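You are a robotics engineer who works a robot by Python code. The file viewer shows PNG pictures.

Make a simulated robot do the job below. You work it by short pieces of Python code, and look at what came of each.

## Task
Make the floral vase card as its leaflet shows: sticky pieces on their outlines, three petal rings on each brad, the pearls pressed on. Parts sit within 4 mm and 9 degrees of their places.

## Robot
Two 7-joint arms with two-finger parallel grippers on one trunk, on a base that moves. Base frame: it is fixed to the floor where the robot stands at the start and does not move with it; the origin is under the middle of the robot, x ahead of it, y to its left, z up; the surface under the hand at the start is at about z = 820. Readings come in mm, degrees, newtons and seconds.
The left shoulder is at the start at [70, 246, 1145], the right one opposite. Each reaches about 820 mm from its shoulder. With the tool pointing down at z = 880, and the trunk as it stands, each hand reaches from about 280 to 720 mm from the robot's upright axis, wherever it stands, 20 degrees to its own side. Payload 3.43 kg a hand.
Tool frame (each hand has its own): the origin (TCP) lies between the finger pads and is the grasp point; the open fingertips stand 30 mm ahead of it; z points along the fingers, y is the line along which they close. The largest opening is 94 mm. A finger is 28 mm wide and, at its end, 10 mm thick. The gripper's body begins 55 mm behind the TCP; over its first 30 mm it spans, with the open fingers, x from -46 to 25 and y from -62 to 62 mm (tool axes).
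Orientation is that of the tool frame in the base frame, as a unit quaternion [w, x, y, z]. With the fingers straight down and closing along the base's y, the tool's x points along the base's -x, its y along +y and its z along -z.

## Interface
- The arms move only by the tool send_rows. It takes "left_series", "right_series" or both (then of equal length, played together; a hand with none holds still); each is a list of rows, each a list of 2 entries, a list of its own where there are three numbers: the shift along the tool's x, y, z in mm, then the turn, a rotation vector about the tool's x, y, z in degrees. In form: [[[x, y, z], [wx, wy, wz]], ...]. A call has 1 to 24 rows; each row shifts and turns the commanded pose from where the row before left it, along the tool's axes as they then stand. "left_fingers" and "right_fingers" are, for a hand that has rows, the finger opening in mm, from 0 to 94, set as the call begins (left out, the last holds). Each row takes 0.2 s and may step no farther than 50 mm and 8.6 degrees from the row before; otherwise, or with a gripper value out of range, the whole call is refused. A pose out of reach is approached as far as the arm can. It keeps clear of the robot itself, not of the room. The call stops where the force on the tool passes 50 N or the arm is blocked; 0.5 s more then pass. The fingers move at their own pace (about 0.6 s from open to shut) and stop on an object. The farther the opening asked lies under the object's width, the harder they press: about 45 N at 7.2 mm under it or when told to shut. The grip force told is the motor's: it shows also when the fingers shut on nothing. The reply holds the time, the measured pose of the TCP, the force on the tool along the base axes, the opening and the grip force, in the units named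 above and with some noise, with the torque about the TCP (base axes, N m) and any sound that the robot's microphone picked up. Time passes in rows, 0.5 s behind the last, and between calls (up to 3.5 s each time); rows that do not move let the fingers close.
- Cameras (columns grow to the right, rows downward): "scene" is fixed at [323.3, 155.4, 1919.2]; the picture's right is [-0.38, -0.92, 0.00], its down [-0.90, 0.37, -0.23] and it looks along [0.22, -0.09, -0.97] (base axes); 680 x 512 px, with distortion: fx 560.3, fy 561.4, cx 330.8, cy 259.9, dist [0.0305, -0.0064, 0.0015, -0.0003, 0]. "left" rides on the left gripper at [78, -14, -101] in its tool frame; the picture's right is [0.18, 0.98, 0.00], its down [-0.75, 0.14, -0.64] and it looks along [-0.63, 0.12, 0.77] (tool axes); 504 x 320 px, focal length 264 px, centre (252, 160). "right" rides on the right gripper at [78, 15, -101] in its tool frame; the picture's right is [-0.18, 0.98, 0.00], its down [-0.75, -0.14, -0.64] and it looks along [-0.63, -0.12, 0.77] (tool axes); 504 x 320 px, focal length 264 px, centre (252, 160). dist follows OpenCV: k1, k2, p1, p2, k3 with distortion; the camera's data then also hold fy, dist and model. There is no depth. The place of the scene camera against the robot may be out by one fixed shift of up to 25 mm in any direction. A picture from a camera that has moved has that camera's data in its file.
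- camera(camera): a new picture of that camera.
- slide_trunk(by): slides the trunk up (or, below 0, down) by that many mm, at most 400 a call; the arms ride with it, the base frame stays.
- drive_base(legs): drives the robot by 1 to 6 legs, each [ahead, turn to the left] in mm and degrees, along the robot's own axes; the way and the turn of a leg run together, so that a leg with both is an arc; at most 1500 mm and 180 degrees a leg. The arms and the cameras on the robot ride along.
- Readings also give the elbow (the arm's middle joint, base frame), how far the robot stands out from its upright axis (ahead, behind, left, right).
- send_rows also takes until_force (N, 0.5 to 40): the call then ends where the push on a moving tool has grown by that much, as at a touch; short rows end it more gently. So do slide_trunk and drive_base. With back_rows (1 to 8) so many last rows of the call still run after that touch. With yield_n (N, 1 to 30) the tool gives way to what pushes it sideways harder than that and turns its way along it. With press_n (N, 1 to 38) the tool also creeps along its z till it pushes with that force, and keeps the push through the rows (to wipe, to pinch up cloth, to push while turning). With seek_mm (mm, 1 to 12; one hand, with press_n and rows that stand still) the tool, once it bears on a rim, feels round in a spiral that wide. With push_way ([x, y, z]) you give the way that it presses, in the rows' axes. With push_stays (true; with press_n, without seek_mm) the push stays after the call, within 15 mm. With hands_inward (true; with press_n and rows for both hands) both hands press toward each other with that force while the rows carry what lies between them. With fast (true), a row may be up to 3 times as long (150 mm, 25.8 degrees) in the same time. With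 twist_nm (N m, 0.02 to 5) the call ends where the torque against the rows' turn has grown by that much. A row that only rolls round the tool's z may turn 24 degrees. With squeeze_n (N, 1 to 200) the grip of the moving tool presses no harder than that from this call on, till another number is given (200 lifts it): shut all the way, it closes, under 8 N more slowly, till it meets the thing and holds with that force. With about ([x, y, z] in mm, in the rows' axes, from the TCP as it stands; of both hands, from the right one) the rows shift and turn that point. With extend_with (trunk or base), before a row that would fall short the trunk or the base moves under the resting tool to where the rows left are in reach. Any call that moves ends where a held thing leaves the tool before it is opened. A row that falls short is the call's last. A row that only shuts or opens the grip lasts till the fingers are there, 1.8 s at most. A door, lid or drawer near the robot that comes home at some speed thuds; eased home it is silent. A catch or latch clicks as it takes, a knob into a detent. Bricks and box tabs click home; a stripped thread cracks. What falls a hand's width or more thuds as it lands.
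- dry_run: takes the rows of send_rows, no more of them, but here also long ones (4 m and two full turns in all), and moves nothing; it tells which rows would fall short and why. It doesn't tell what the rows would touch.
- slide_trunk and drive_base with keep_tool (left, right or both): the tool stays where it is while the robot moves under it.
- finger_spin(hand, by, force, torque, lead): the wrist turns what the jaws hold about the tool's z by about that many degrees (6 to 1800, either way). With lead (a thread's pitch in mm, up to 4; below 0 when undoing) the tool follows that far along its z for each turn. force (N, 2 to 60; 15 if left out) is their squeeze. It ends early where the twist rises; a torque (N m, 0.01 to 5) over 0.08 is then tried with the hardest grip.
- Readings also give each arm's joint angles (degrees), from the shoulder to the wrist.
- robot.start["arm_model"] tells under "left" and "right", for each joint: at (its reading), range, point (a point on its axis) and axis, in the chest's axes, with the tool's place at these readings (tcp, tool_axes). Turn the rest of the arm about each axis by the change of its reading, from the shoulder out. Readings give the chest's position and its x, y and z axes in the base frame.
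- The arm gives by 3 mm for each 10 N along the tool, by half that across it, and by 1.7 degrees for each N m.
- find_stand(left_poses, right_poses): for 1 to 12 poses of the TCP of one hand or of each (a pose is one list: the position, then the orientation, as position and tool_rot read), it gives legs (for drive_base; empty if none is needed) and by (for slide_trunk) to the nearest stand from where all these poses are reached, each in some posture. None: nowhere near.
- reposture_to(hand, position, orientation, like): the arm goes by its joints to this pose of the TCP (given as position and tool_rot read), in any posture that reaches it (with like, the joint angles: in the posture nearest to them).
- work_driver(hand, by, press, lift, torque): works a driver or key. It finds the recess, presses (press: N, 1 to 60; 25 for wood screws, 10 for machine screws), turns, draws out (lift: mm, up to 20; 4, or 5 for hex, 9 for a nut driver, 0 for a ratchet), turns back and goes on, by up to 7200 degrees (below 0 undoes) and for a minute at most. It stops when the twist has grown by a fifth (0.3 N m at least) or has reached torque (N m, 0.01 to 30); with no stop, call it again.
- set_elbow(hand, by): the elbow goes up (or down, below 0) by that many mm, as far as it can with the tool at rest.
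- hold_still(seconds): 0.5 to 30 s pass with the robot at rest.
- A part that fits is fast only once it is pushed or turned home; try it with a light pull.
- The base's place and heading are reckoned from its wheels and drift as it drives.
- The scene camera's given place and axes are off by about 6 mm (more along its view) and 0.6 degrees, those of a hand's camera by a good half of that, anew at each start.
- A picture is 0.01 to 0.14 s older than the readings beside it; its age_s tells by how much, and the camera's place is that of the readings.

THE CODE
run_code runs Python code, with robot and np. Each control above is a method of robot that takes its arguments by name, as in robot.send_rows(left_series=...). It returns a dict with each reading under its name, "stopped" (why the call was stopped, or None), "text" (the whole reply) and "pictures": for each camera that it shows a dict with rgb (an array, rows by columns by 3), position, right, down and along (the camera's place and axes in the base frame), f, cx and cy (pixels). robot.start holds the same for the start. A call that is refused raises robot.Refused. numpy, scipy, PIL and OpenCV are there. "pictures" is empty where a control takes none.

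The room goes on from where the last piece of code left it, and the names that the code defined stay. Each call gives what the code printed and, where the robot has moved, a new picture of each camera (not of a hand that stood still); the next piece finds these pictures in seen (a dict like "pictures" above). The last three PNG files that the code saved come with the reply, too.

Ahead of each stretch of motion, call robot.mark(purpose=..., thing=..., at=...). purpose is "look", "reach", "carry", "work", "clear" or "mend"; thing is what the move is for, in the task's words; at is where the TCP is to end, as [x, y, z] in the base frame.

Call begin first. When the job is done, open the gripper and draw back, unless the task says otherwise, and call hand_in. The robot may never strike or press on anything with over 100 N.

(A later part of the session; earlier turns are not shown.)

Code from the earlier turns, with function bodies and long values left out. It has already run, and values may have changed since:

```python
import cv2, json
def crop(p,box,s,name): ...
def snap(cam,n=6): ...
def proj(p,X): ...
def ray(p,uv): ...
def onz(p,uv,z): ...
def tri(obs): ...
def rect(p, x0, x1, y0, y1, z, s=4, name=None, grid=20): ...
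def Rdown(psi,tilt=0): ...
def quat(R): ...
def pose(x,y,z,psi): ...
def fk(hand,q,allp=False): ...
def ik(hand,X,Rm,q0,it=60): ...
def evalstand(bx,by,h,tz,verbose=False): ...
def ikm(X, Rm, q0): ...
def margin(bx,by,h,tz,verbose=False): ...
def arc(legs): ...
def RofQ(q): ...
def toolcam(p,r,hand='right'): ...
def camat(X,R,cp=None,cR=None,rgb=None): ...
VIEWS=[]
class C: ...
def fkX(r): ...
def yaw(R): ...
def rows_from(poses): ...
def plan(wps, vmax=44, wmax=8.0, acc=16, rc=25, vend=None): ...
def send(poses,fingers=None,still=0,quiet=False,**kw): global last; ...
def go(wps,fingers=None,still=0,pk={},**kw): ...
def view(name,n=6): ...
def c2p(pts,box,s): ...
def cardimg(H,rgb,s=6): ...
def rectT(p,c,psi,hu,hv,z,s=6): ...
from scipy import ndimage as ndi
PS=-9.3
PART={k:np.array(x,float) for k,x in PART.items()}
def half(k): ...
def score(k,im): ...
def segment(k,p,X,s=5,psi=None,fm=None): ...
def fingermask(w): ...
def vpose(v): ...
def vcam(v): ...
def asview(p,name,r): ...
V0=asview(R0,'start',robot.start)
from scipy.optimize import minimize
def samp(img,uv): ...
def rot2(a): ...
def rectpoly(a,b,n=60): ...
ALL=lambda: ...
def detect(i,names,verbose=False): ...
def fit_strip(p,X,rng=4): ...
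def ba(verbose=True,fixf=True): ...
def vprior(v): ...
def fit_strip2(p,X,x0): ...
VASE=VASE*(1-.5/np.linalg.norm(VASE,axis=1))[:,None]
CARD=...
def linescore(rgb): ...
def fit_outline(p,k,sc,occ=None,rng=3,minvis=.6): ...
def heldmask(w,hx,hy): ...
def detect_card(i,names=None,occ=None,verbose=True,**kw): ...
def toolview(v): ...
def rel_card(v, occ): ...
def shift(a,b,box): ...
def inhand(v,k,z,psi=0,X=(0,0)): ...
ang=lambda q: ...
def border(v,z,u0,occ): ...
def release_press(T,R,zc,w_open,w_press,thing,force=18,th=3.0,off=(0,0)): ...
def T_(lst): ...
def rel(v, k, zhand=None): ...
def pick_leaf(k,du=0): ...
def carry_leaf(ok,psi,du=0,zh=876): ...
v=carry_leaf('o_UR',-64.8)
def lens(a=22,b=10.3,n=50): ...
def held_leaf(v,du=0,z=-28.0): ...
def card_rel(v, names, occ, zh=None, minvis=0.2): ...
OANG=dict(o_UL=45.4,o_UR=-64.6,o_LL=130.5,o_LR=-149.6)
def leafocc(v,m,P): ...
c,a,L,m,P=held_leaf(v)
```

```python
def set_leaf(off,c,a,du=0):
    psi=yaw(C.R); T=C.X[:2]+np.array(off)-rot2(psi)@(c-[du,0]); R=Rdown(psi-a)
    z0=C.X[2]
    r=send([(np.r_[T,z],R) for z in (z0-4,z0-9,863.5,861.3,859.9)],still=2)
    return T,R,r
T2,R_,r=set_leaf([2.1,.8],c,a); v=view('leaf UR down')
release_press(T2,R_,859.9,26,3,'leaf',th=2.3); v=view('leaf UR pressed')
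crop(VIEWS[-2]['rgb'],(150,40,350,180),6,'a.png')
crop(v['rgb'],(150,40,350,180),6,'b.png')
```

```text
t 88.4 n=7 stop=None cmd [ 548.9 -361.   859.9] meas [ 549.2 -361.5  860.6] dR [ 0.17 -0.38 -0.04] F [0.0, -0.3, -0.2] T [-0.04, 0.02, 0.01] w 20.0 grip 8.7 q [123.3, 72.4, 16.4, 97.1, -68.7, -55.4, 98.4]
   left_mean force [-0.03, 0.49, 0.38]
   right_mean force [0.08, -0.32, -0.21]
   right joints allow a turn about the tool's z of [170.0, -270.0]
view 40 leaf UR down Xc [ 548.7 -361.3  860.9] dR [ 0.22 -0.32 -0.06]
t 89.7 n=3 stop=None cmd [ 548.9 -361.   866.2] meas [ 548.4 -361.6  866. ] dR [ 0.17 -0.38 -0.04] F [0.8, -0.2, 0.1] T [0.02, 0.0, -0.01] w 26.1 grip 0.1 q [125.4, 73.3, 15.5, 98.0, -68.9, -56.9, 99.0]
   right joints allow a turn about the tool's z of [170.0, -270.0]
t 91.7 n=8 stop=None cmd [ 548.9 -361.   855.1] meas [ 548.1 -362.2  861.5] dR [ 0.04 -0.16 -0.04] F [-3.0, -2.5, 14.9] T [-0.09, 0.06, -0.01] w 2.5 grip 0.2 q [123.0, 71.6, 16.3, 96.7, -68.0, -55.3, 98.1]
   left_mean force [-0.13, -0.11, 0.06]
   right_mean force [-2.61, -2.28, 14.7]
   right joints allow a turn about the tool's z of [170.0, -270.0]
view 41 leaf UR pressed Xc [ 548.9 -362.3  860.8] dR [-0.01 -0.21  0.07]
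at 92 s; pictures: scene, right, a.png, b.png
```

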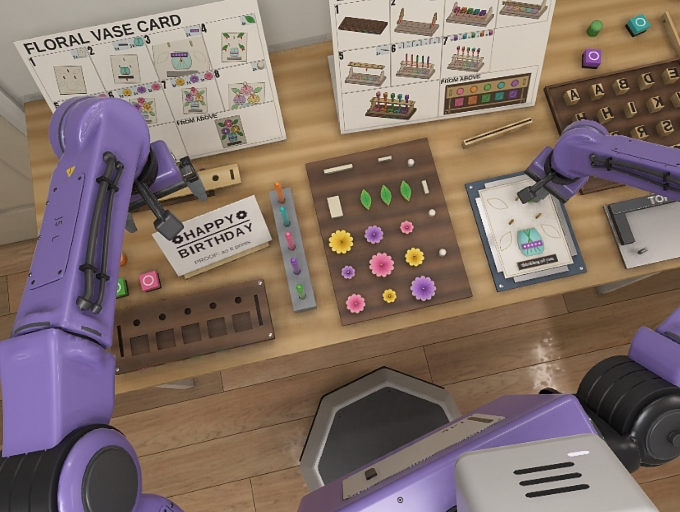

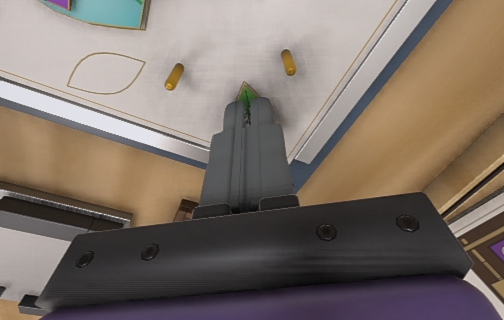

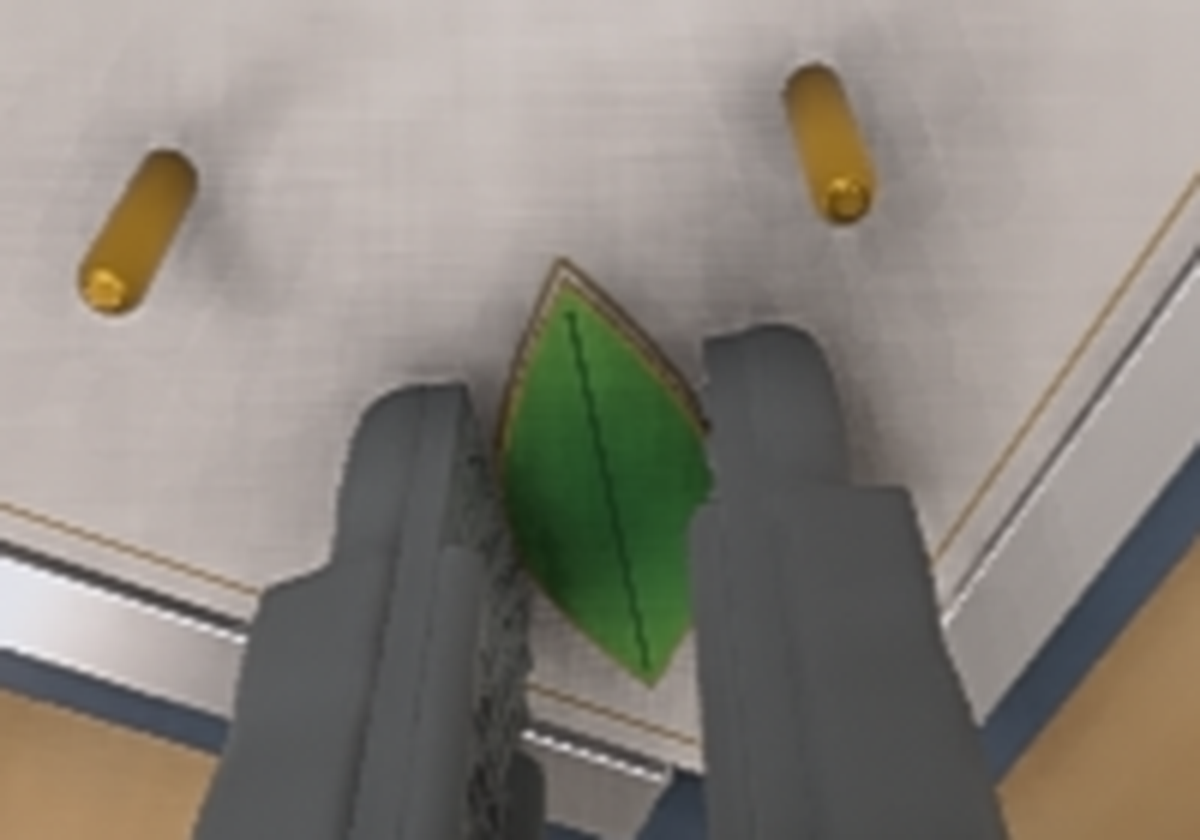

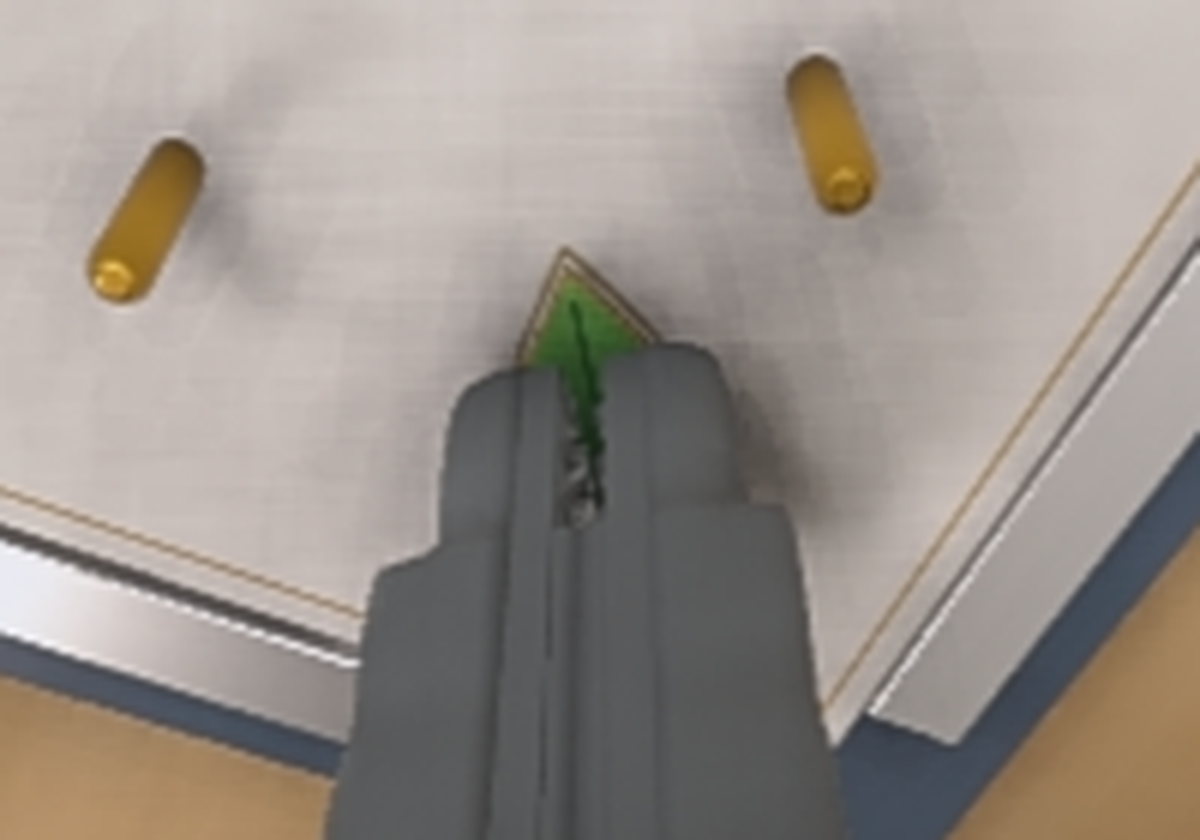

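```python
def leave(thing,z=872):
    robot.mark(purpose='clear',thing=thing,at=[C.X[0],C.X[1],z])
    z0=C.X[2]; send([(np.r_[C.X[:2],zz],C.R) for zz in (z0+.45*(z-z0),z)],quiet=True)
def hover(k,thing,psi,w,zh=888,zt=906,du=0,zg=866):
    X=PART[k][:2]-rot2(psi)@[du,0]; d=C.X[:2]-X; d=d/np.linalg.norm(d)
    robot.mark(purpose='reach',thing=thing,at=[X[0],X[1],zg])
    go([(C.X[0],C.X[1],zt,yaw(C.R)),(X[0]+10*d[0],X[1]+10*d[1],zt,psi),(X[0],X[1],zh,psi)],fingers=w,pk=dict(rc=16),squeeze_n=200); return view('over '+k)
leave('leaf')
v=hover('leaf3','leaf',-9.7,33)
pick_leaf('leaf3'); v=carry_leaf('o_UL',45.4)
c,a,L,m,P=held_leaf(v); print(c,a,L)
o=card_rel(v,['o_UL','o_LL','o_LR'],leafocc(v,m,P),minvis=.1)
crop(v['rgb'],(0,0,504,220),3,'b.png')
```

```text
t 95.3 n=11 stop=None cmd [ 656.6 -118.7  888. ] meas [ 656.1 -119.1  888.5] dR [-0.22  0.13  0.18] F [-0.2, 0.1, 0.7] T [-0.01, -0.02, -0.01] w 33.1 grip 0.0 q [104.2, 34.9, 41.6, 87.2, -56.6, -60.5, 70.1]
   right joints allow a turn about the tool's z of [170.0, -250.0]
view 42 over leaf3 Xc [ 656.7 -118.5  889.3] dR [-0.16  0.11  0.25]
rel [ 7.600e-01 -1.000e-02 -4.993e+01] -0.7
view 43 at leaf3 Xc [ 657.4 -119.3  867.4] dR [-0.29  0.02  0.2 ]
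t 97.5 n=1 stop=None cmd [ 657.3 -118.8  866.1] meas [ 657.4 -119.1  865.7] dR [ 0.21 -0.25  0.18] F [0.9, -0.9, 0.2] T [-0.03, -0.07, 0.03] w 20.4 grip 8.6 q [101.3, 33.6, 41.1, 84.7, -57.6, -57.5, 68.7]
   left_mean force [0.08, 0.02, 0.15]
   right_mean force [-0.01, -0.08, -0.02]
   right joints allow a turn about the tool's z of [170.0, -250.0]
view 44 leaf3 held Xc [ 658.5 -118.9  866.5] dR [ 0.18 -0.16  0.26]
t 100.3 n=11 stop=None cmd [ 560.4 -282.9  876. ] meas [ 560.6 -283.2  876.1] dR [-0.02 -0.26  0.03] F [0.2, -0.6, -0.4] T [-0.03, -0.01, -0.01] w 20.4 grip 8.2 q [112.9, 70.9, 33.5, 104.8, -74.4, -63.8, 5.8]
   right joints allow a turn about the tool's z of [270.0, -180.0]
view 45 low o_UL Xc [ 560.3 -283.1  876.4] dR [-0.04 -0.2   0.09]
[-0.68780438  0.03141186] -0.09422414791443526 42.699999999999996
o_UL offset [2.4  0.71 0.01] score 25.7 vis 0.3
o_LL offset [1.8  0.36 0.09] score 23.4 vis 0.62
at 100 s; pictures: scene, right, b.png
```

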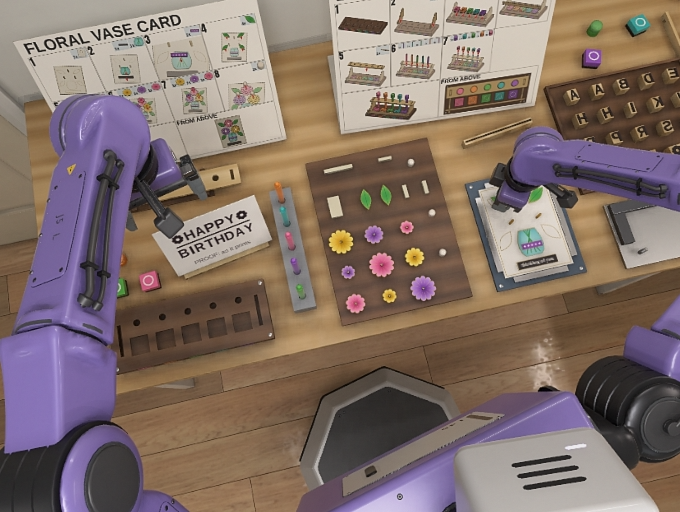

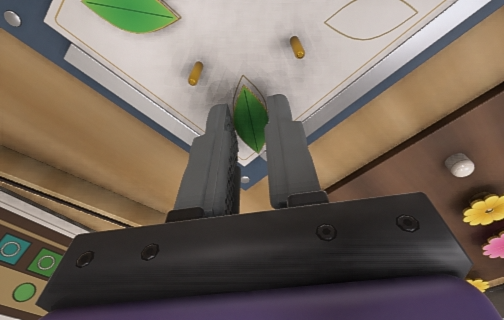

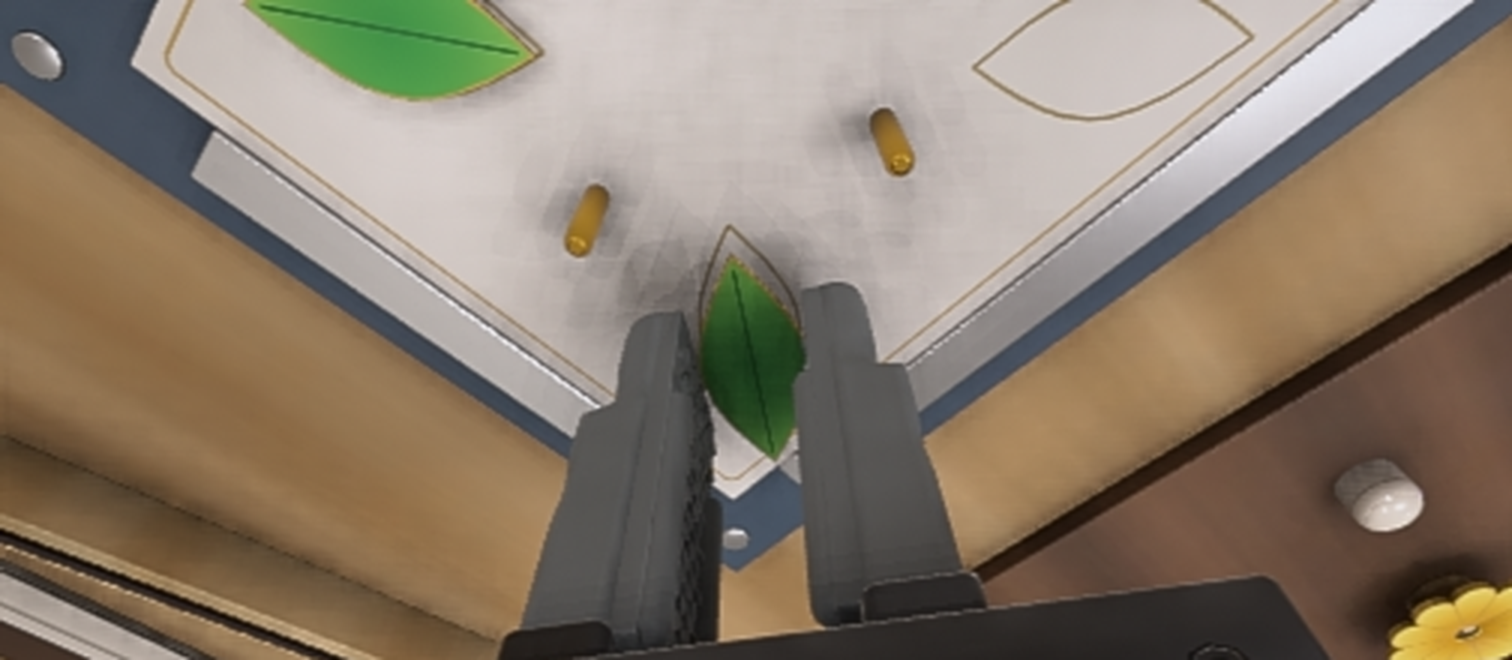

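```python
T2,R_,r=set_leaf([2.2,.6],c,a); v=view('leaf UL down'); va=v
release_press(T2,R_,859.7,26,3,'leaf',th=2.3)
leave('leaf')
v=hover('leaf2','leaf',-9.7,33,du=7)
pick_leaf('leaf2',du=7)
CO=np.array([1.6,.7])
for k in CARD: PART[k][:2]+=CO
v=carry_leaf('o_LR',30.3,du=7)
c,a,L,m,P=held_leaf(v,du=7); print(c,a,L)
o=card_rel(v,['o_LR','o_LL'],leafocc(v,m,P),minvis=.1)
crop(va['rgb'],(150,40,350,180),5,'a.png')
crop(v['rgb'],(0,0,504,220),3,'b.png')
```

```text
t 101.7 n=7 stop=None cmd [ 563.2 -281.9  859.9] meas [ 562.5 -282.3  861.1] dR [ 0.04 -0.11 -0.06] F [1.1, -0.2, -0.1] T [-0.01, 0.01, 0.02] w 20.4 grip 8.5 q [109.0, 68.7, 34.8, 102.5, -74.9, -60.7, 4.9]
   left_mean force [0.0, -0.19, 0.09]
   right_mean force [0.13, -0.09, 0.06]
   right joints allow a turn about the tool's z of [270.0, -170.0]
view 46 leaf UL down Xc [ 564.1 -282.3  860.3] dR [-0.14 -0.17 -0.03]
t 102.9 n=3 stop=None cmd [ 563.2 -281.9  866. ] meas [ 565.2 -282.6  865.3] dR [-0.02 -0.26 -0.06] F [0.1, -0.2, 0.2] T [0.03, -0.01, -0.02] w 26.0 grip 0.1 q [110.0, 69.1, 34.7, 103.0, -74.5, -61.8, 5.2]
   right joints allow a turn about the tool's z of [270.0, -180.0]
t 104.8 n=8 stop=None cmd [ 563.2 -281.9  854.9] meas [ 563.4 -282.   861.6] dR [-0.27 -0.24  0.05] F [-0.8, -3.2, 15.1] T [-0.11, 0.04, 0.0] w 2.2 grip 0.0 q [109.1, 68.3, 34.5, 102.2, -74.8, -60.5, 4.9]
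   left_mean force [0.12, -0.38, 0.08]
   right_mean force [-1.59, -2.71, 14.6]
   right joints allow a turn about the tool's z of [270.0, -170.0]
t 108.5 n=11 stop=None cmd [656.7 -76.  888. ] meas [655.7 -74.9 888.4] dR [-0.13 -0.22 -0.06] F [0.3, 0.7, 0.5] T [0.02, 0.02, 0.02] w 33.2 grip 0.1 q [103.1, 29.3, 43.0, 86.0, -56.1, -60.2, 74.8]
   right joints allow a turn about the tool's z of [160.0, -250.0]
view 47 over leaf2 Xc [656.7 -76.4 887.9] dR [-0.13 -0.27 -0.03]
rel [ 7.590e+00 -2.000e-02 -4.992e+01] -0.4
view 48 at leaf2 Xc [658.1 -75.9 866.3] dR [-0.1  -0.24  0.17]
t 110.7 n=1 stop=None cmd [657.3 -76.2 866.1] meas [659.5 -76.9 866.4] dR [-0.13 -0.22  0.06] F [0.5, 0.9, 0.5] T [0.05, -0.01, 0.02] w 20.4 grip 7.7 q [100.1, 27.8, 42.4, 83.2, -56.9, -57.8, 73.3]
   left_mean force [0.1, -0.12, -0.14]
   right_mean force [0.23, 0.16, -0.02]
   right joints allow a turn about the tool's z of [160.0, -250.0]
view 49 leaf2 held Xc [658.5 -75.8 865.8] dR [-0.12 -0.22  0.19]
t 113.7 n=12 stop=None cmd [ 462.5 -358.   876. ] meas [ 462.3 -358.   876.8] dR [-0.02 -0.36  0.19] F [0.1, -0.4, 0.7] T [0.01, -0.01, 0.04] w 20.2 grip 7.8 q [127.9, 111.9, 30.1, 115.5, -87.0, -88.9, 12.7]
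   right joints allow a turn about the tool's z of [160.0, -180.0]
view 50 low o_LR Xc [ 462.2 -358.4  877. ] dR [ 0.01 -0.33  0.15]
[ 6.46185745 -0.01006193] -0.015353239011936158 42.6
o_LR offset [-0.24 -0.28  0.04] score 25.7 vis 0.24
o_LL offset [-0.44 -1.25 -0.21] score 18.2 vis 0.81
at 114 s; pictures: scene, right, a.png, b.png
```

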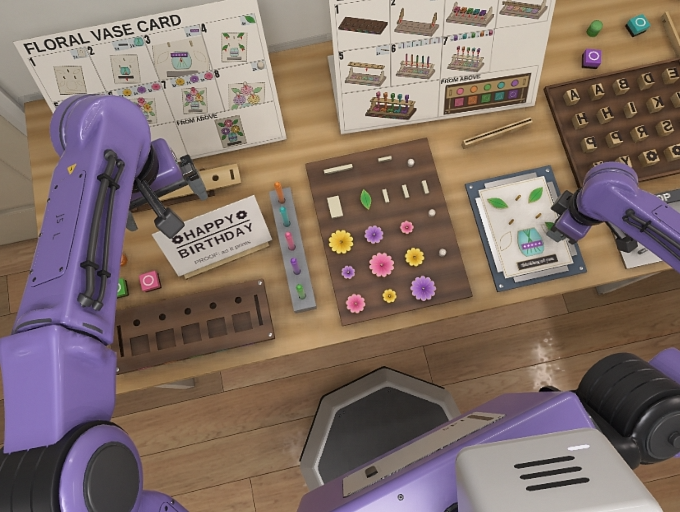

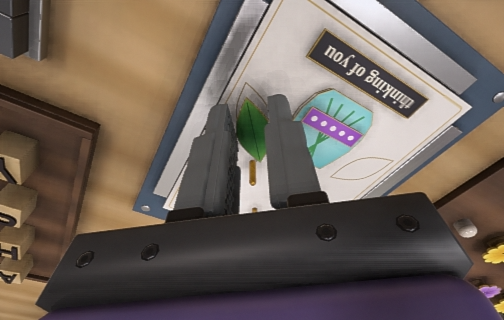

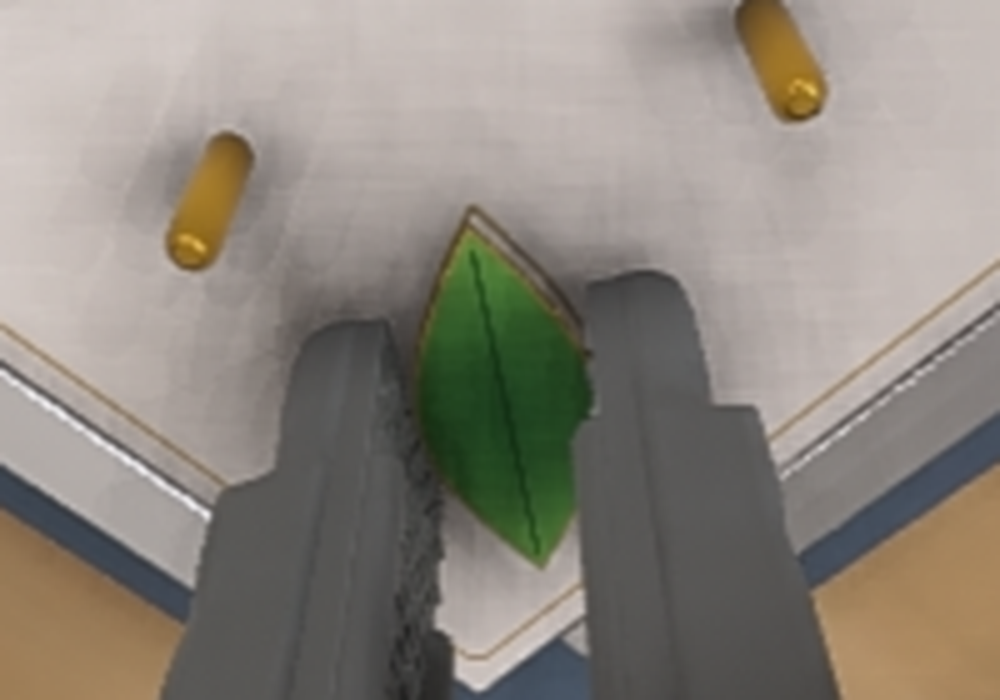

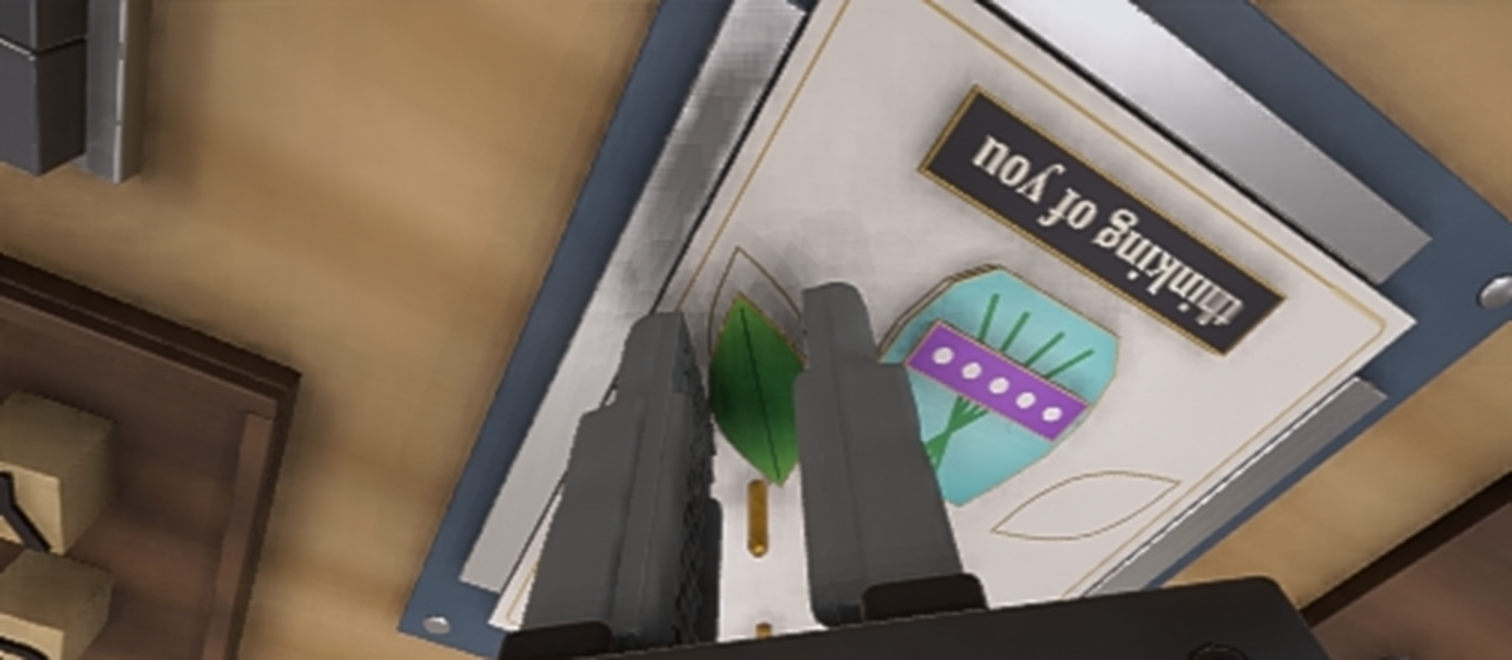

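```python
def clear_vase(T,psi,w):
    poly=(VASE@rot2(-9.6).T+PART['o_vase'][:2]).astype(np.float32)
    return min(-cv2.pointPolygonTest(poly,tuple(map(float,T+rot2(psi)@[u,s*(w/2+10)])),True) for u in np.linspace(-14,14,8) for s in (1,-1))
print(clear_vase(C.X[:2],30.3,20.3),clear_vase(C.X[:2],30.3,24.5))
T2,R_,r=set_leaf([-.2,-.3],c,a,du=7); v=view('leaf LR down'); va=v
assert r['right_mean force'][2]<4
release_press(T2,R_,859.9,24.5,3,'leaf',th=2.3,off=rot2(30.3)@[6,0])
leave('leaf')
v=hover('leaf1','leaf',-9.7,33,du=7)
pick_leaf('leaf1',du=7)
v=carry_leaf('o_LL',-49.5,du=7)
c,a,L,m,P=held_leaf(v,du=7); print(c,a,L)
o=card_rel(v,['o_LL'],leafocc(v,m,P),minvis=.1); print(clear_vase(C.X[:2],-49.5,24.5))
crop(va['rgb'],(150,40,350,180),5,'a.png')
crop(v['rgb'],(0,0,504,220),3,'b.png')
```

```text
2.696940660754806 0.883833941925187
t 115.1 n=7 stop=None cmd [ 462.8 -358.1  859.9] meas [ 463.  -357.5  860.5] dR [-0.02 -0.36  0.17] F [-0.7, 0.4, 1.6] T [-0.03, 0.01, -0.01] w 20.2 grip 7.4 q [129.0, 110.1, 26.0, 113.6, -89.0, -84.6, 11.8]
   left_mean force [-0.1, -0.38, 0.38]
   right_mean force [-0.5, 0.37, 1.12]
   right joints allow a turn about the tool's z of [160.0, -180.0]
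view 51 leaf LR down Xc [ 463.  -357.1  860.9] dR [-0.   -0.34  0.08]
t 116.5 n=3 stop=None cmd [ 462.8 -358.1  866.2] meas [ 462.7 -356.6  865.8] dR [ 0.06 -0.22  0.17] F [-0.3, -0.3, -0.5] T [0.0, 0.01, -0.01] w 24.3 grip 0.1 q [128.3, 110.4, 27.6, 114.1, -87.9, -85.9, 12.0]
   right joints allow a turn about the tool's z of [160.0, -180.0]
t 118.2 n=8 stop=None cmd [ 468.  -355.   855.1] meas [ 468.4 -355.   861.1] dR [-0.16 -0.28  0.29] F [-3.5, -3.0, 17.2] T [-0.08, 0.14, 0.01] w 2.4 grip 0.0 q [129.8, 107.3, 24.3, 112.7, -88.1, -82.9, 12.3]
   left_mean force [0.0, -0.09, 0.05]
   right_mean force [-3.37, -2.28, 16.51]
   right joints allow a turn about the tool's z of [160.0, -180.0]
t 122.0 n=12 stop=None cmd [663.8 -34.6 888. ] meas [662.4 -33.9 887.9] dR [0.01 0.11 0.18] F [0.5, 0.2, -0.3] T [0.01, 0.03, 0.02] w 33.7 grip 0.0 q [102.3, 21.8, 42.9, 81.5, -51.6, -60.1, 75.8]
   right joints allow a turn about the tool's z of [150.0, -260.0]
view 52 over leaf1 Xc [662.3 -34.1 888.2] dR [ 0.08  0.14 -0.01]
rel [  8.7   -0.41 -49.93] -0.4
view 53 at leaf1 Xc [663.6 -35.4 867.8] dR [0.07 0.05 0.09]
t 124.6 n=1 stop=None cmd [665.4 -35.2 866.1] meas [666.1 -35.6 865.5] dR [ 0.11 -0.01  0.18] F [0.3, -1.0, 0.2] T [0.0, -0.02, 0.03] w 20.1 grip 8.4 q [99.3, 20.5, 42.4, 78.4, -52.2, -58.1, 74.2]
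   left_mean force [-0.24, 0.0, 0.0]
   right_mean force [-0.05, -0.09, -0.03]
   right joints allow a turn about the tool's z of [150.0, -260.0]
view 54 leaf1 held Xc [664.  -34.9 864.9] dR [ 0.11  0.1  -0.  ]
t 127.4 n=11 stop=None cmd [ 479.8 -256.7  876. ] meas [ 478.2 -257.2  876. ] dR [ 0.01 -0.26  0.21] F [0.4, -0.2, -0.3] T [0.0, 0.0, -0.01] w 20.1 grip 7.9 q [138.4, 64.1, -0.9, 122.4, -84.9, -48.6, 111.0]
   right joints allow a turn about the tool's z of [60.0, -280.0]
view 55 low o_LL Xc [ 478.7 -255.7  876.9] dR [ 0.08 -0.3   0.17]
[ 6.18995675 -0.0189842 ] 0.06576877536881412 42.8
o_LL offset [ 1.2  -0.19  0.02] score 23.5 vis 0.24
1.4604467715986527
at 127 s; pictures: scene, right, a.png, b.png
```

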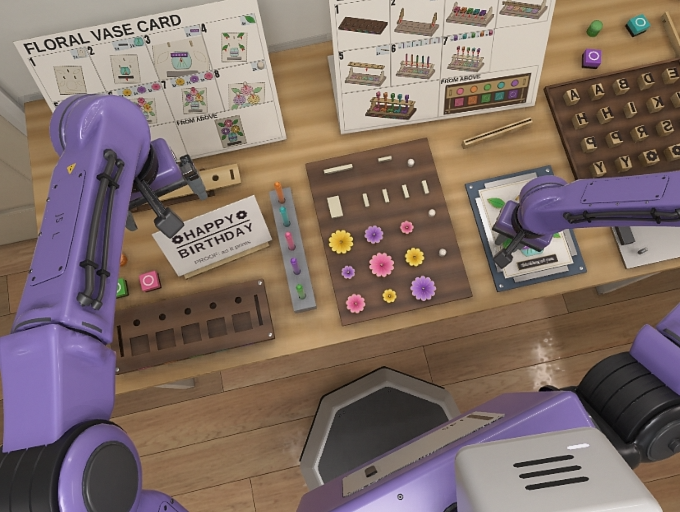

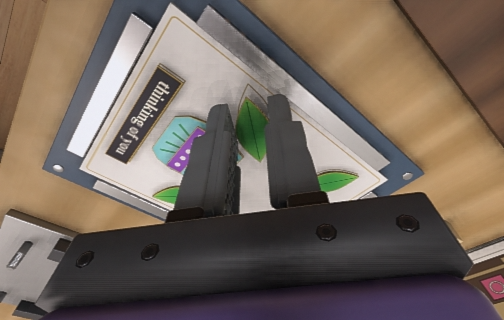

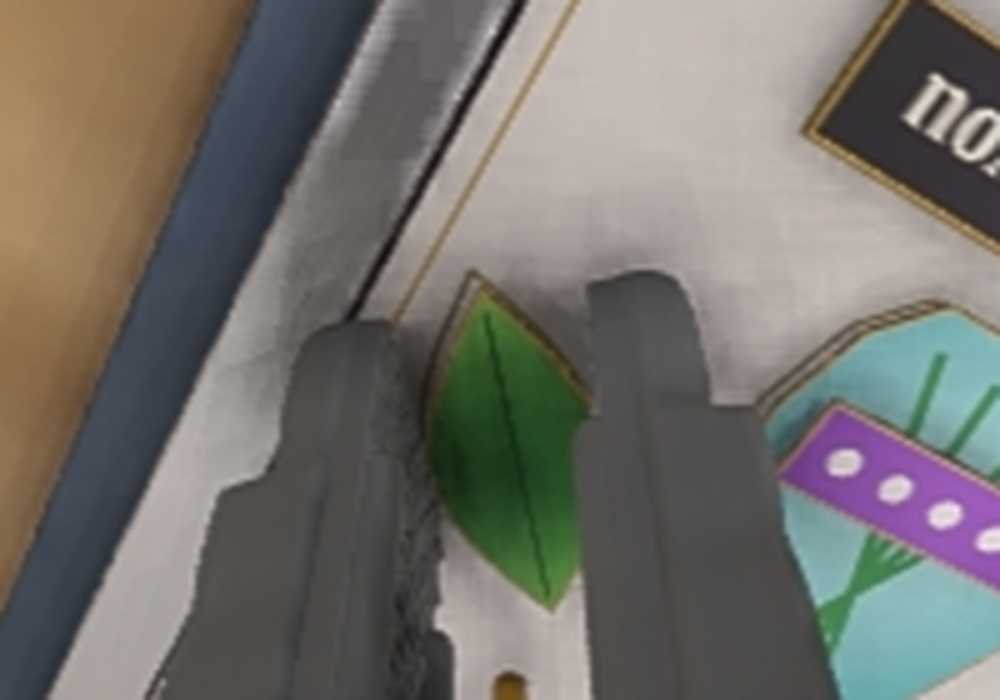

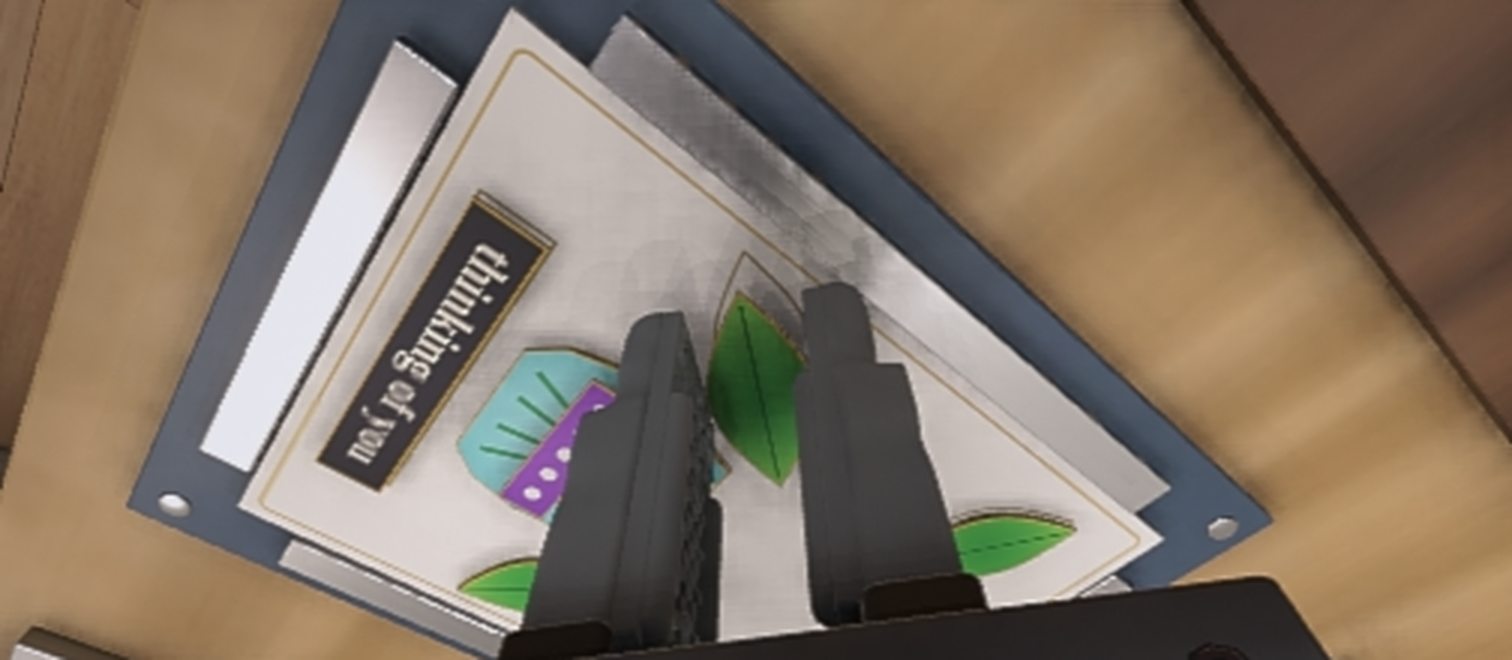

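```python
T2,R_,r=set_leaf([.8,-.2],c,a,du=7); v=view('leaf LL down'); va=v
assert r['right_mean force'][2]<4
release_press(T2,R_,859.9,24.5,3,'leaf',th=2.3,off=rot2(-49.5)@[6,0])
leave('leaf')
# pens beside the tray
print(T_([(1,(1413,65),(0,0),3),(0,(419,96),(0,0),1)]),T_([(1,(1352,218),(0,0),3),(0,(407,124),(0,0),1)]))
```

```text
t 128.9 n=7 stop=None cmd [ 481.2 -257.5  859.9] meas [ 480.9 -257.4  861.1] dR [ 0.01 -0.26  0.28] F [0.1, 0.2, 1.8] T [0.0, 0.03, -0.01] w 20.1 grip 8.4 q [132.3, 63.4, 2.5, 120.2, -86.9, -46.2, 111.5]
   left_mean force [-0.03, -0.33, 0.14]
   right_mean force [0.14, -0.36, 1.58]
   right joints allow a turn about the tool's z of [60.0, -280.0]
view 56 leaf LL down Xc [ 480.7 -257.9  861.7] dR [ 0.07 -0.2   0.2 ]
t 130.2 n=3 stop=None cmd [ 481.2 -257.5  866.2] meas [ 482.  -257.9  866. ] dR [ 0.01 -0.26  0.28] F [0.4, 0.3, 0.1] T [0.01, 0.01, -0.02] w 24.3 grip 0.1 q [134.9, 64.1, 1.3, 121.0, -85.9, -47.6, 111.0]
   right joints allow a turn about the tool's z of [60.0, -280.0]
t 131.9 n=8 stop=None cmd [ 485.1 -262.1  855.1] meas [ 483.  -261.8  861.9] dR [-0.25 -0.26  0.18] F [-1.5, -3.4, 17.8] T [-0.09, 0.05, 0.01] w 2.5 grip 0.1 q [132.4, 63.6, 2.8, 119.1, -85.6, -46.6, 110.0]
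   left_mean force [0.16, -0.03, 0.37]
   right_mean force [-1.94, -3.58, 17.35]
   right joints allow a turn about the tool's z of [60.0, -280.0]
(array([633.5, 149.2, 930. ]), np.float64(1.4)) (array([674.3, 129.3, 949.7]), np.float64(0.6))
at 133 s; pictures: scene, right
```

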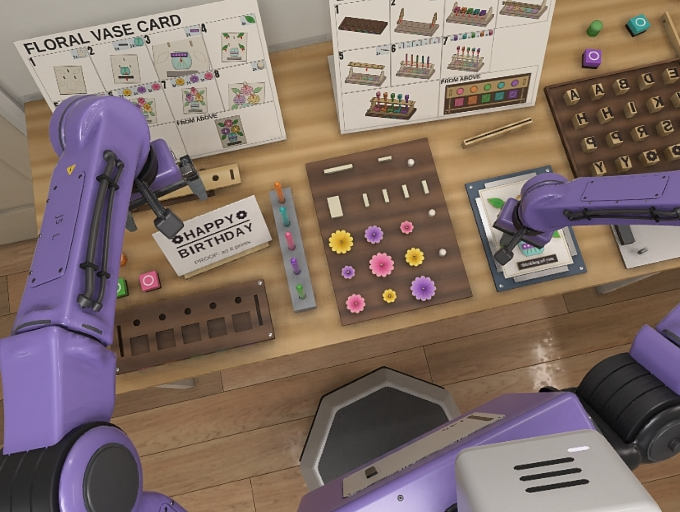

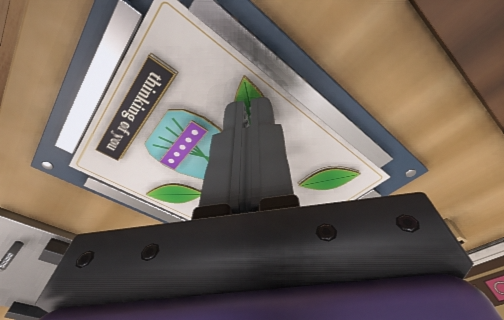

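```python
def hover(k,thing,psi,w,zh=888,zt=906,du=0,zg=866):
    X=PART[k][:2]-rot2(psi)@[du,0]; d=C.X[:2]-X; d=d/np.linalg.norm(d)
    robot.mark(purpose='reach',thing=thing,at=[X[0],X[1],zg])
    go([(C.X[0],C.X[1],zt,yaw(C.R)),(X[0]+10*d[0],X[1]+10*d[1],zt,psi),(X[0],X[1],zh,psi)],fingers=w,pk=dict(rc=16),squeeze_n=200,still=1); return view('over '+k)
v=hover('yL','large yellow petal ring',-9.6,63,zh=892,zt=910); i=len(VIEWS)-1
detect(i,['yL','pM','kS','pS','kL','yM'],True)
crop(v['rgb'],(0,0,504,220),3,'a.png')
crop(v['rgb'],(190,50,310,160),10,'b.png')
crop(v['rgb'],(0,20,200,150),7,'c.png')
```

```text
t 135.4 n=12 stop=None cmd [606.9  46.2 892. ] meas [604.9  46.7 891.8] dR [0.26 0.32 0.2 ] F [-0.4, 0.3, 0.3] T [0.0, 0.01, 0.02] w 62.5 grip 0.0 q [104.0, 14.3, 45.3, 89.7, -55.9, -58.7, 91.3]
   right joints allow a turn about the tool's z of [130.0, -270.0]
view 57 over yL Xc [605.3  47.3 892. ] dR [0.16 0.23 0.36]
57 yL [606.4  46.6 840.4] [-0.5  0.4] [np.float64(1785.4), np.float64(-24.9), array([50., 50.])]
57 kS [583.4 -87.9 840.3] [-0.6  0. ] [np.float64(524.8), np.float64(-44.8), array([26.8, 26.8])]
at 135 s; pictures: scene, right, a.png, b.png, c.png
```

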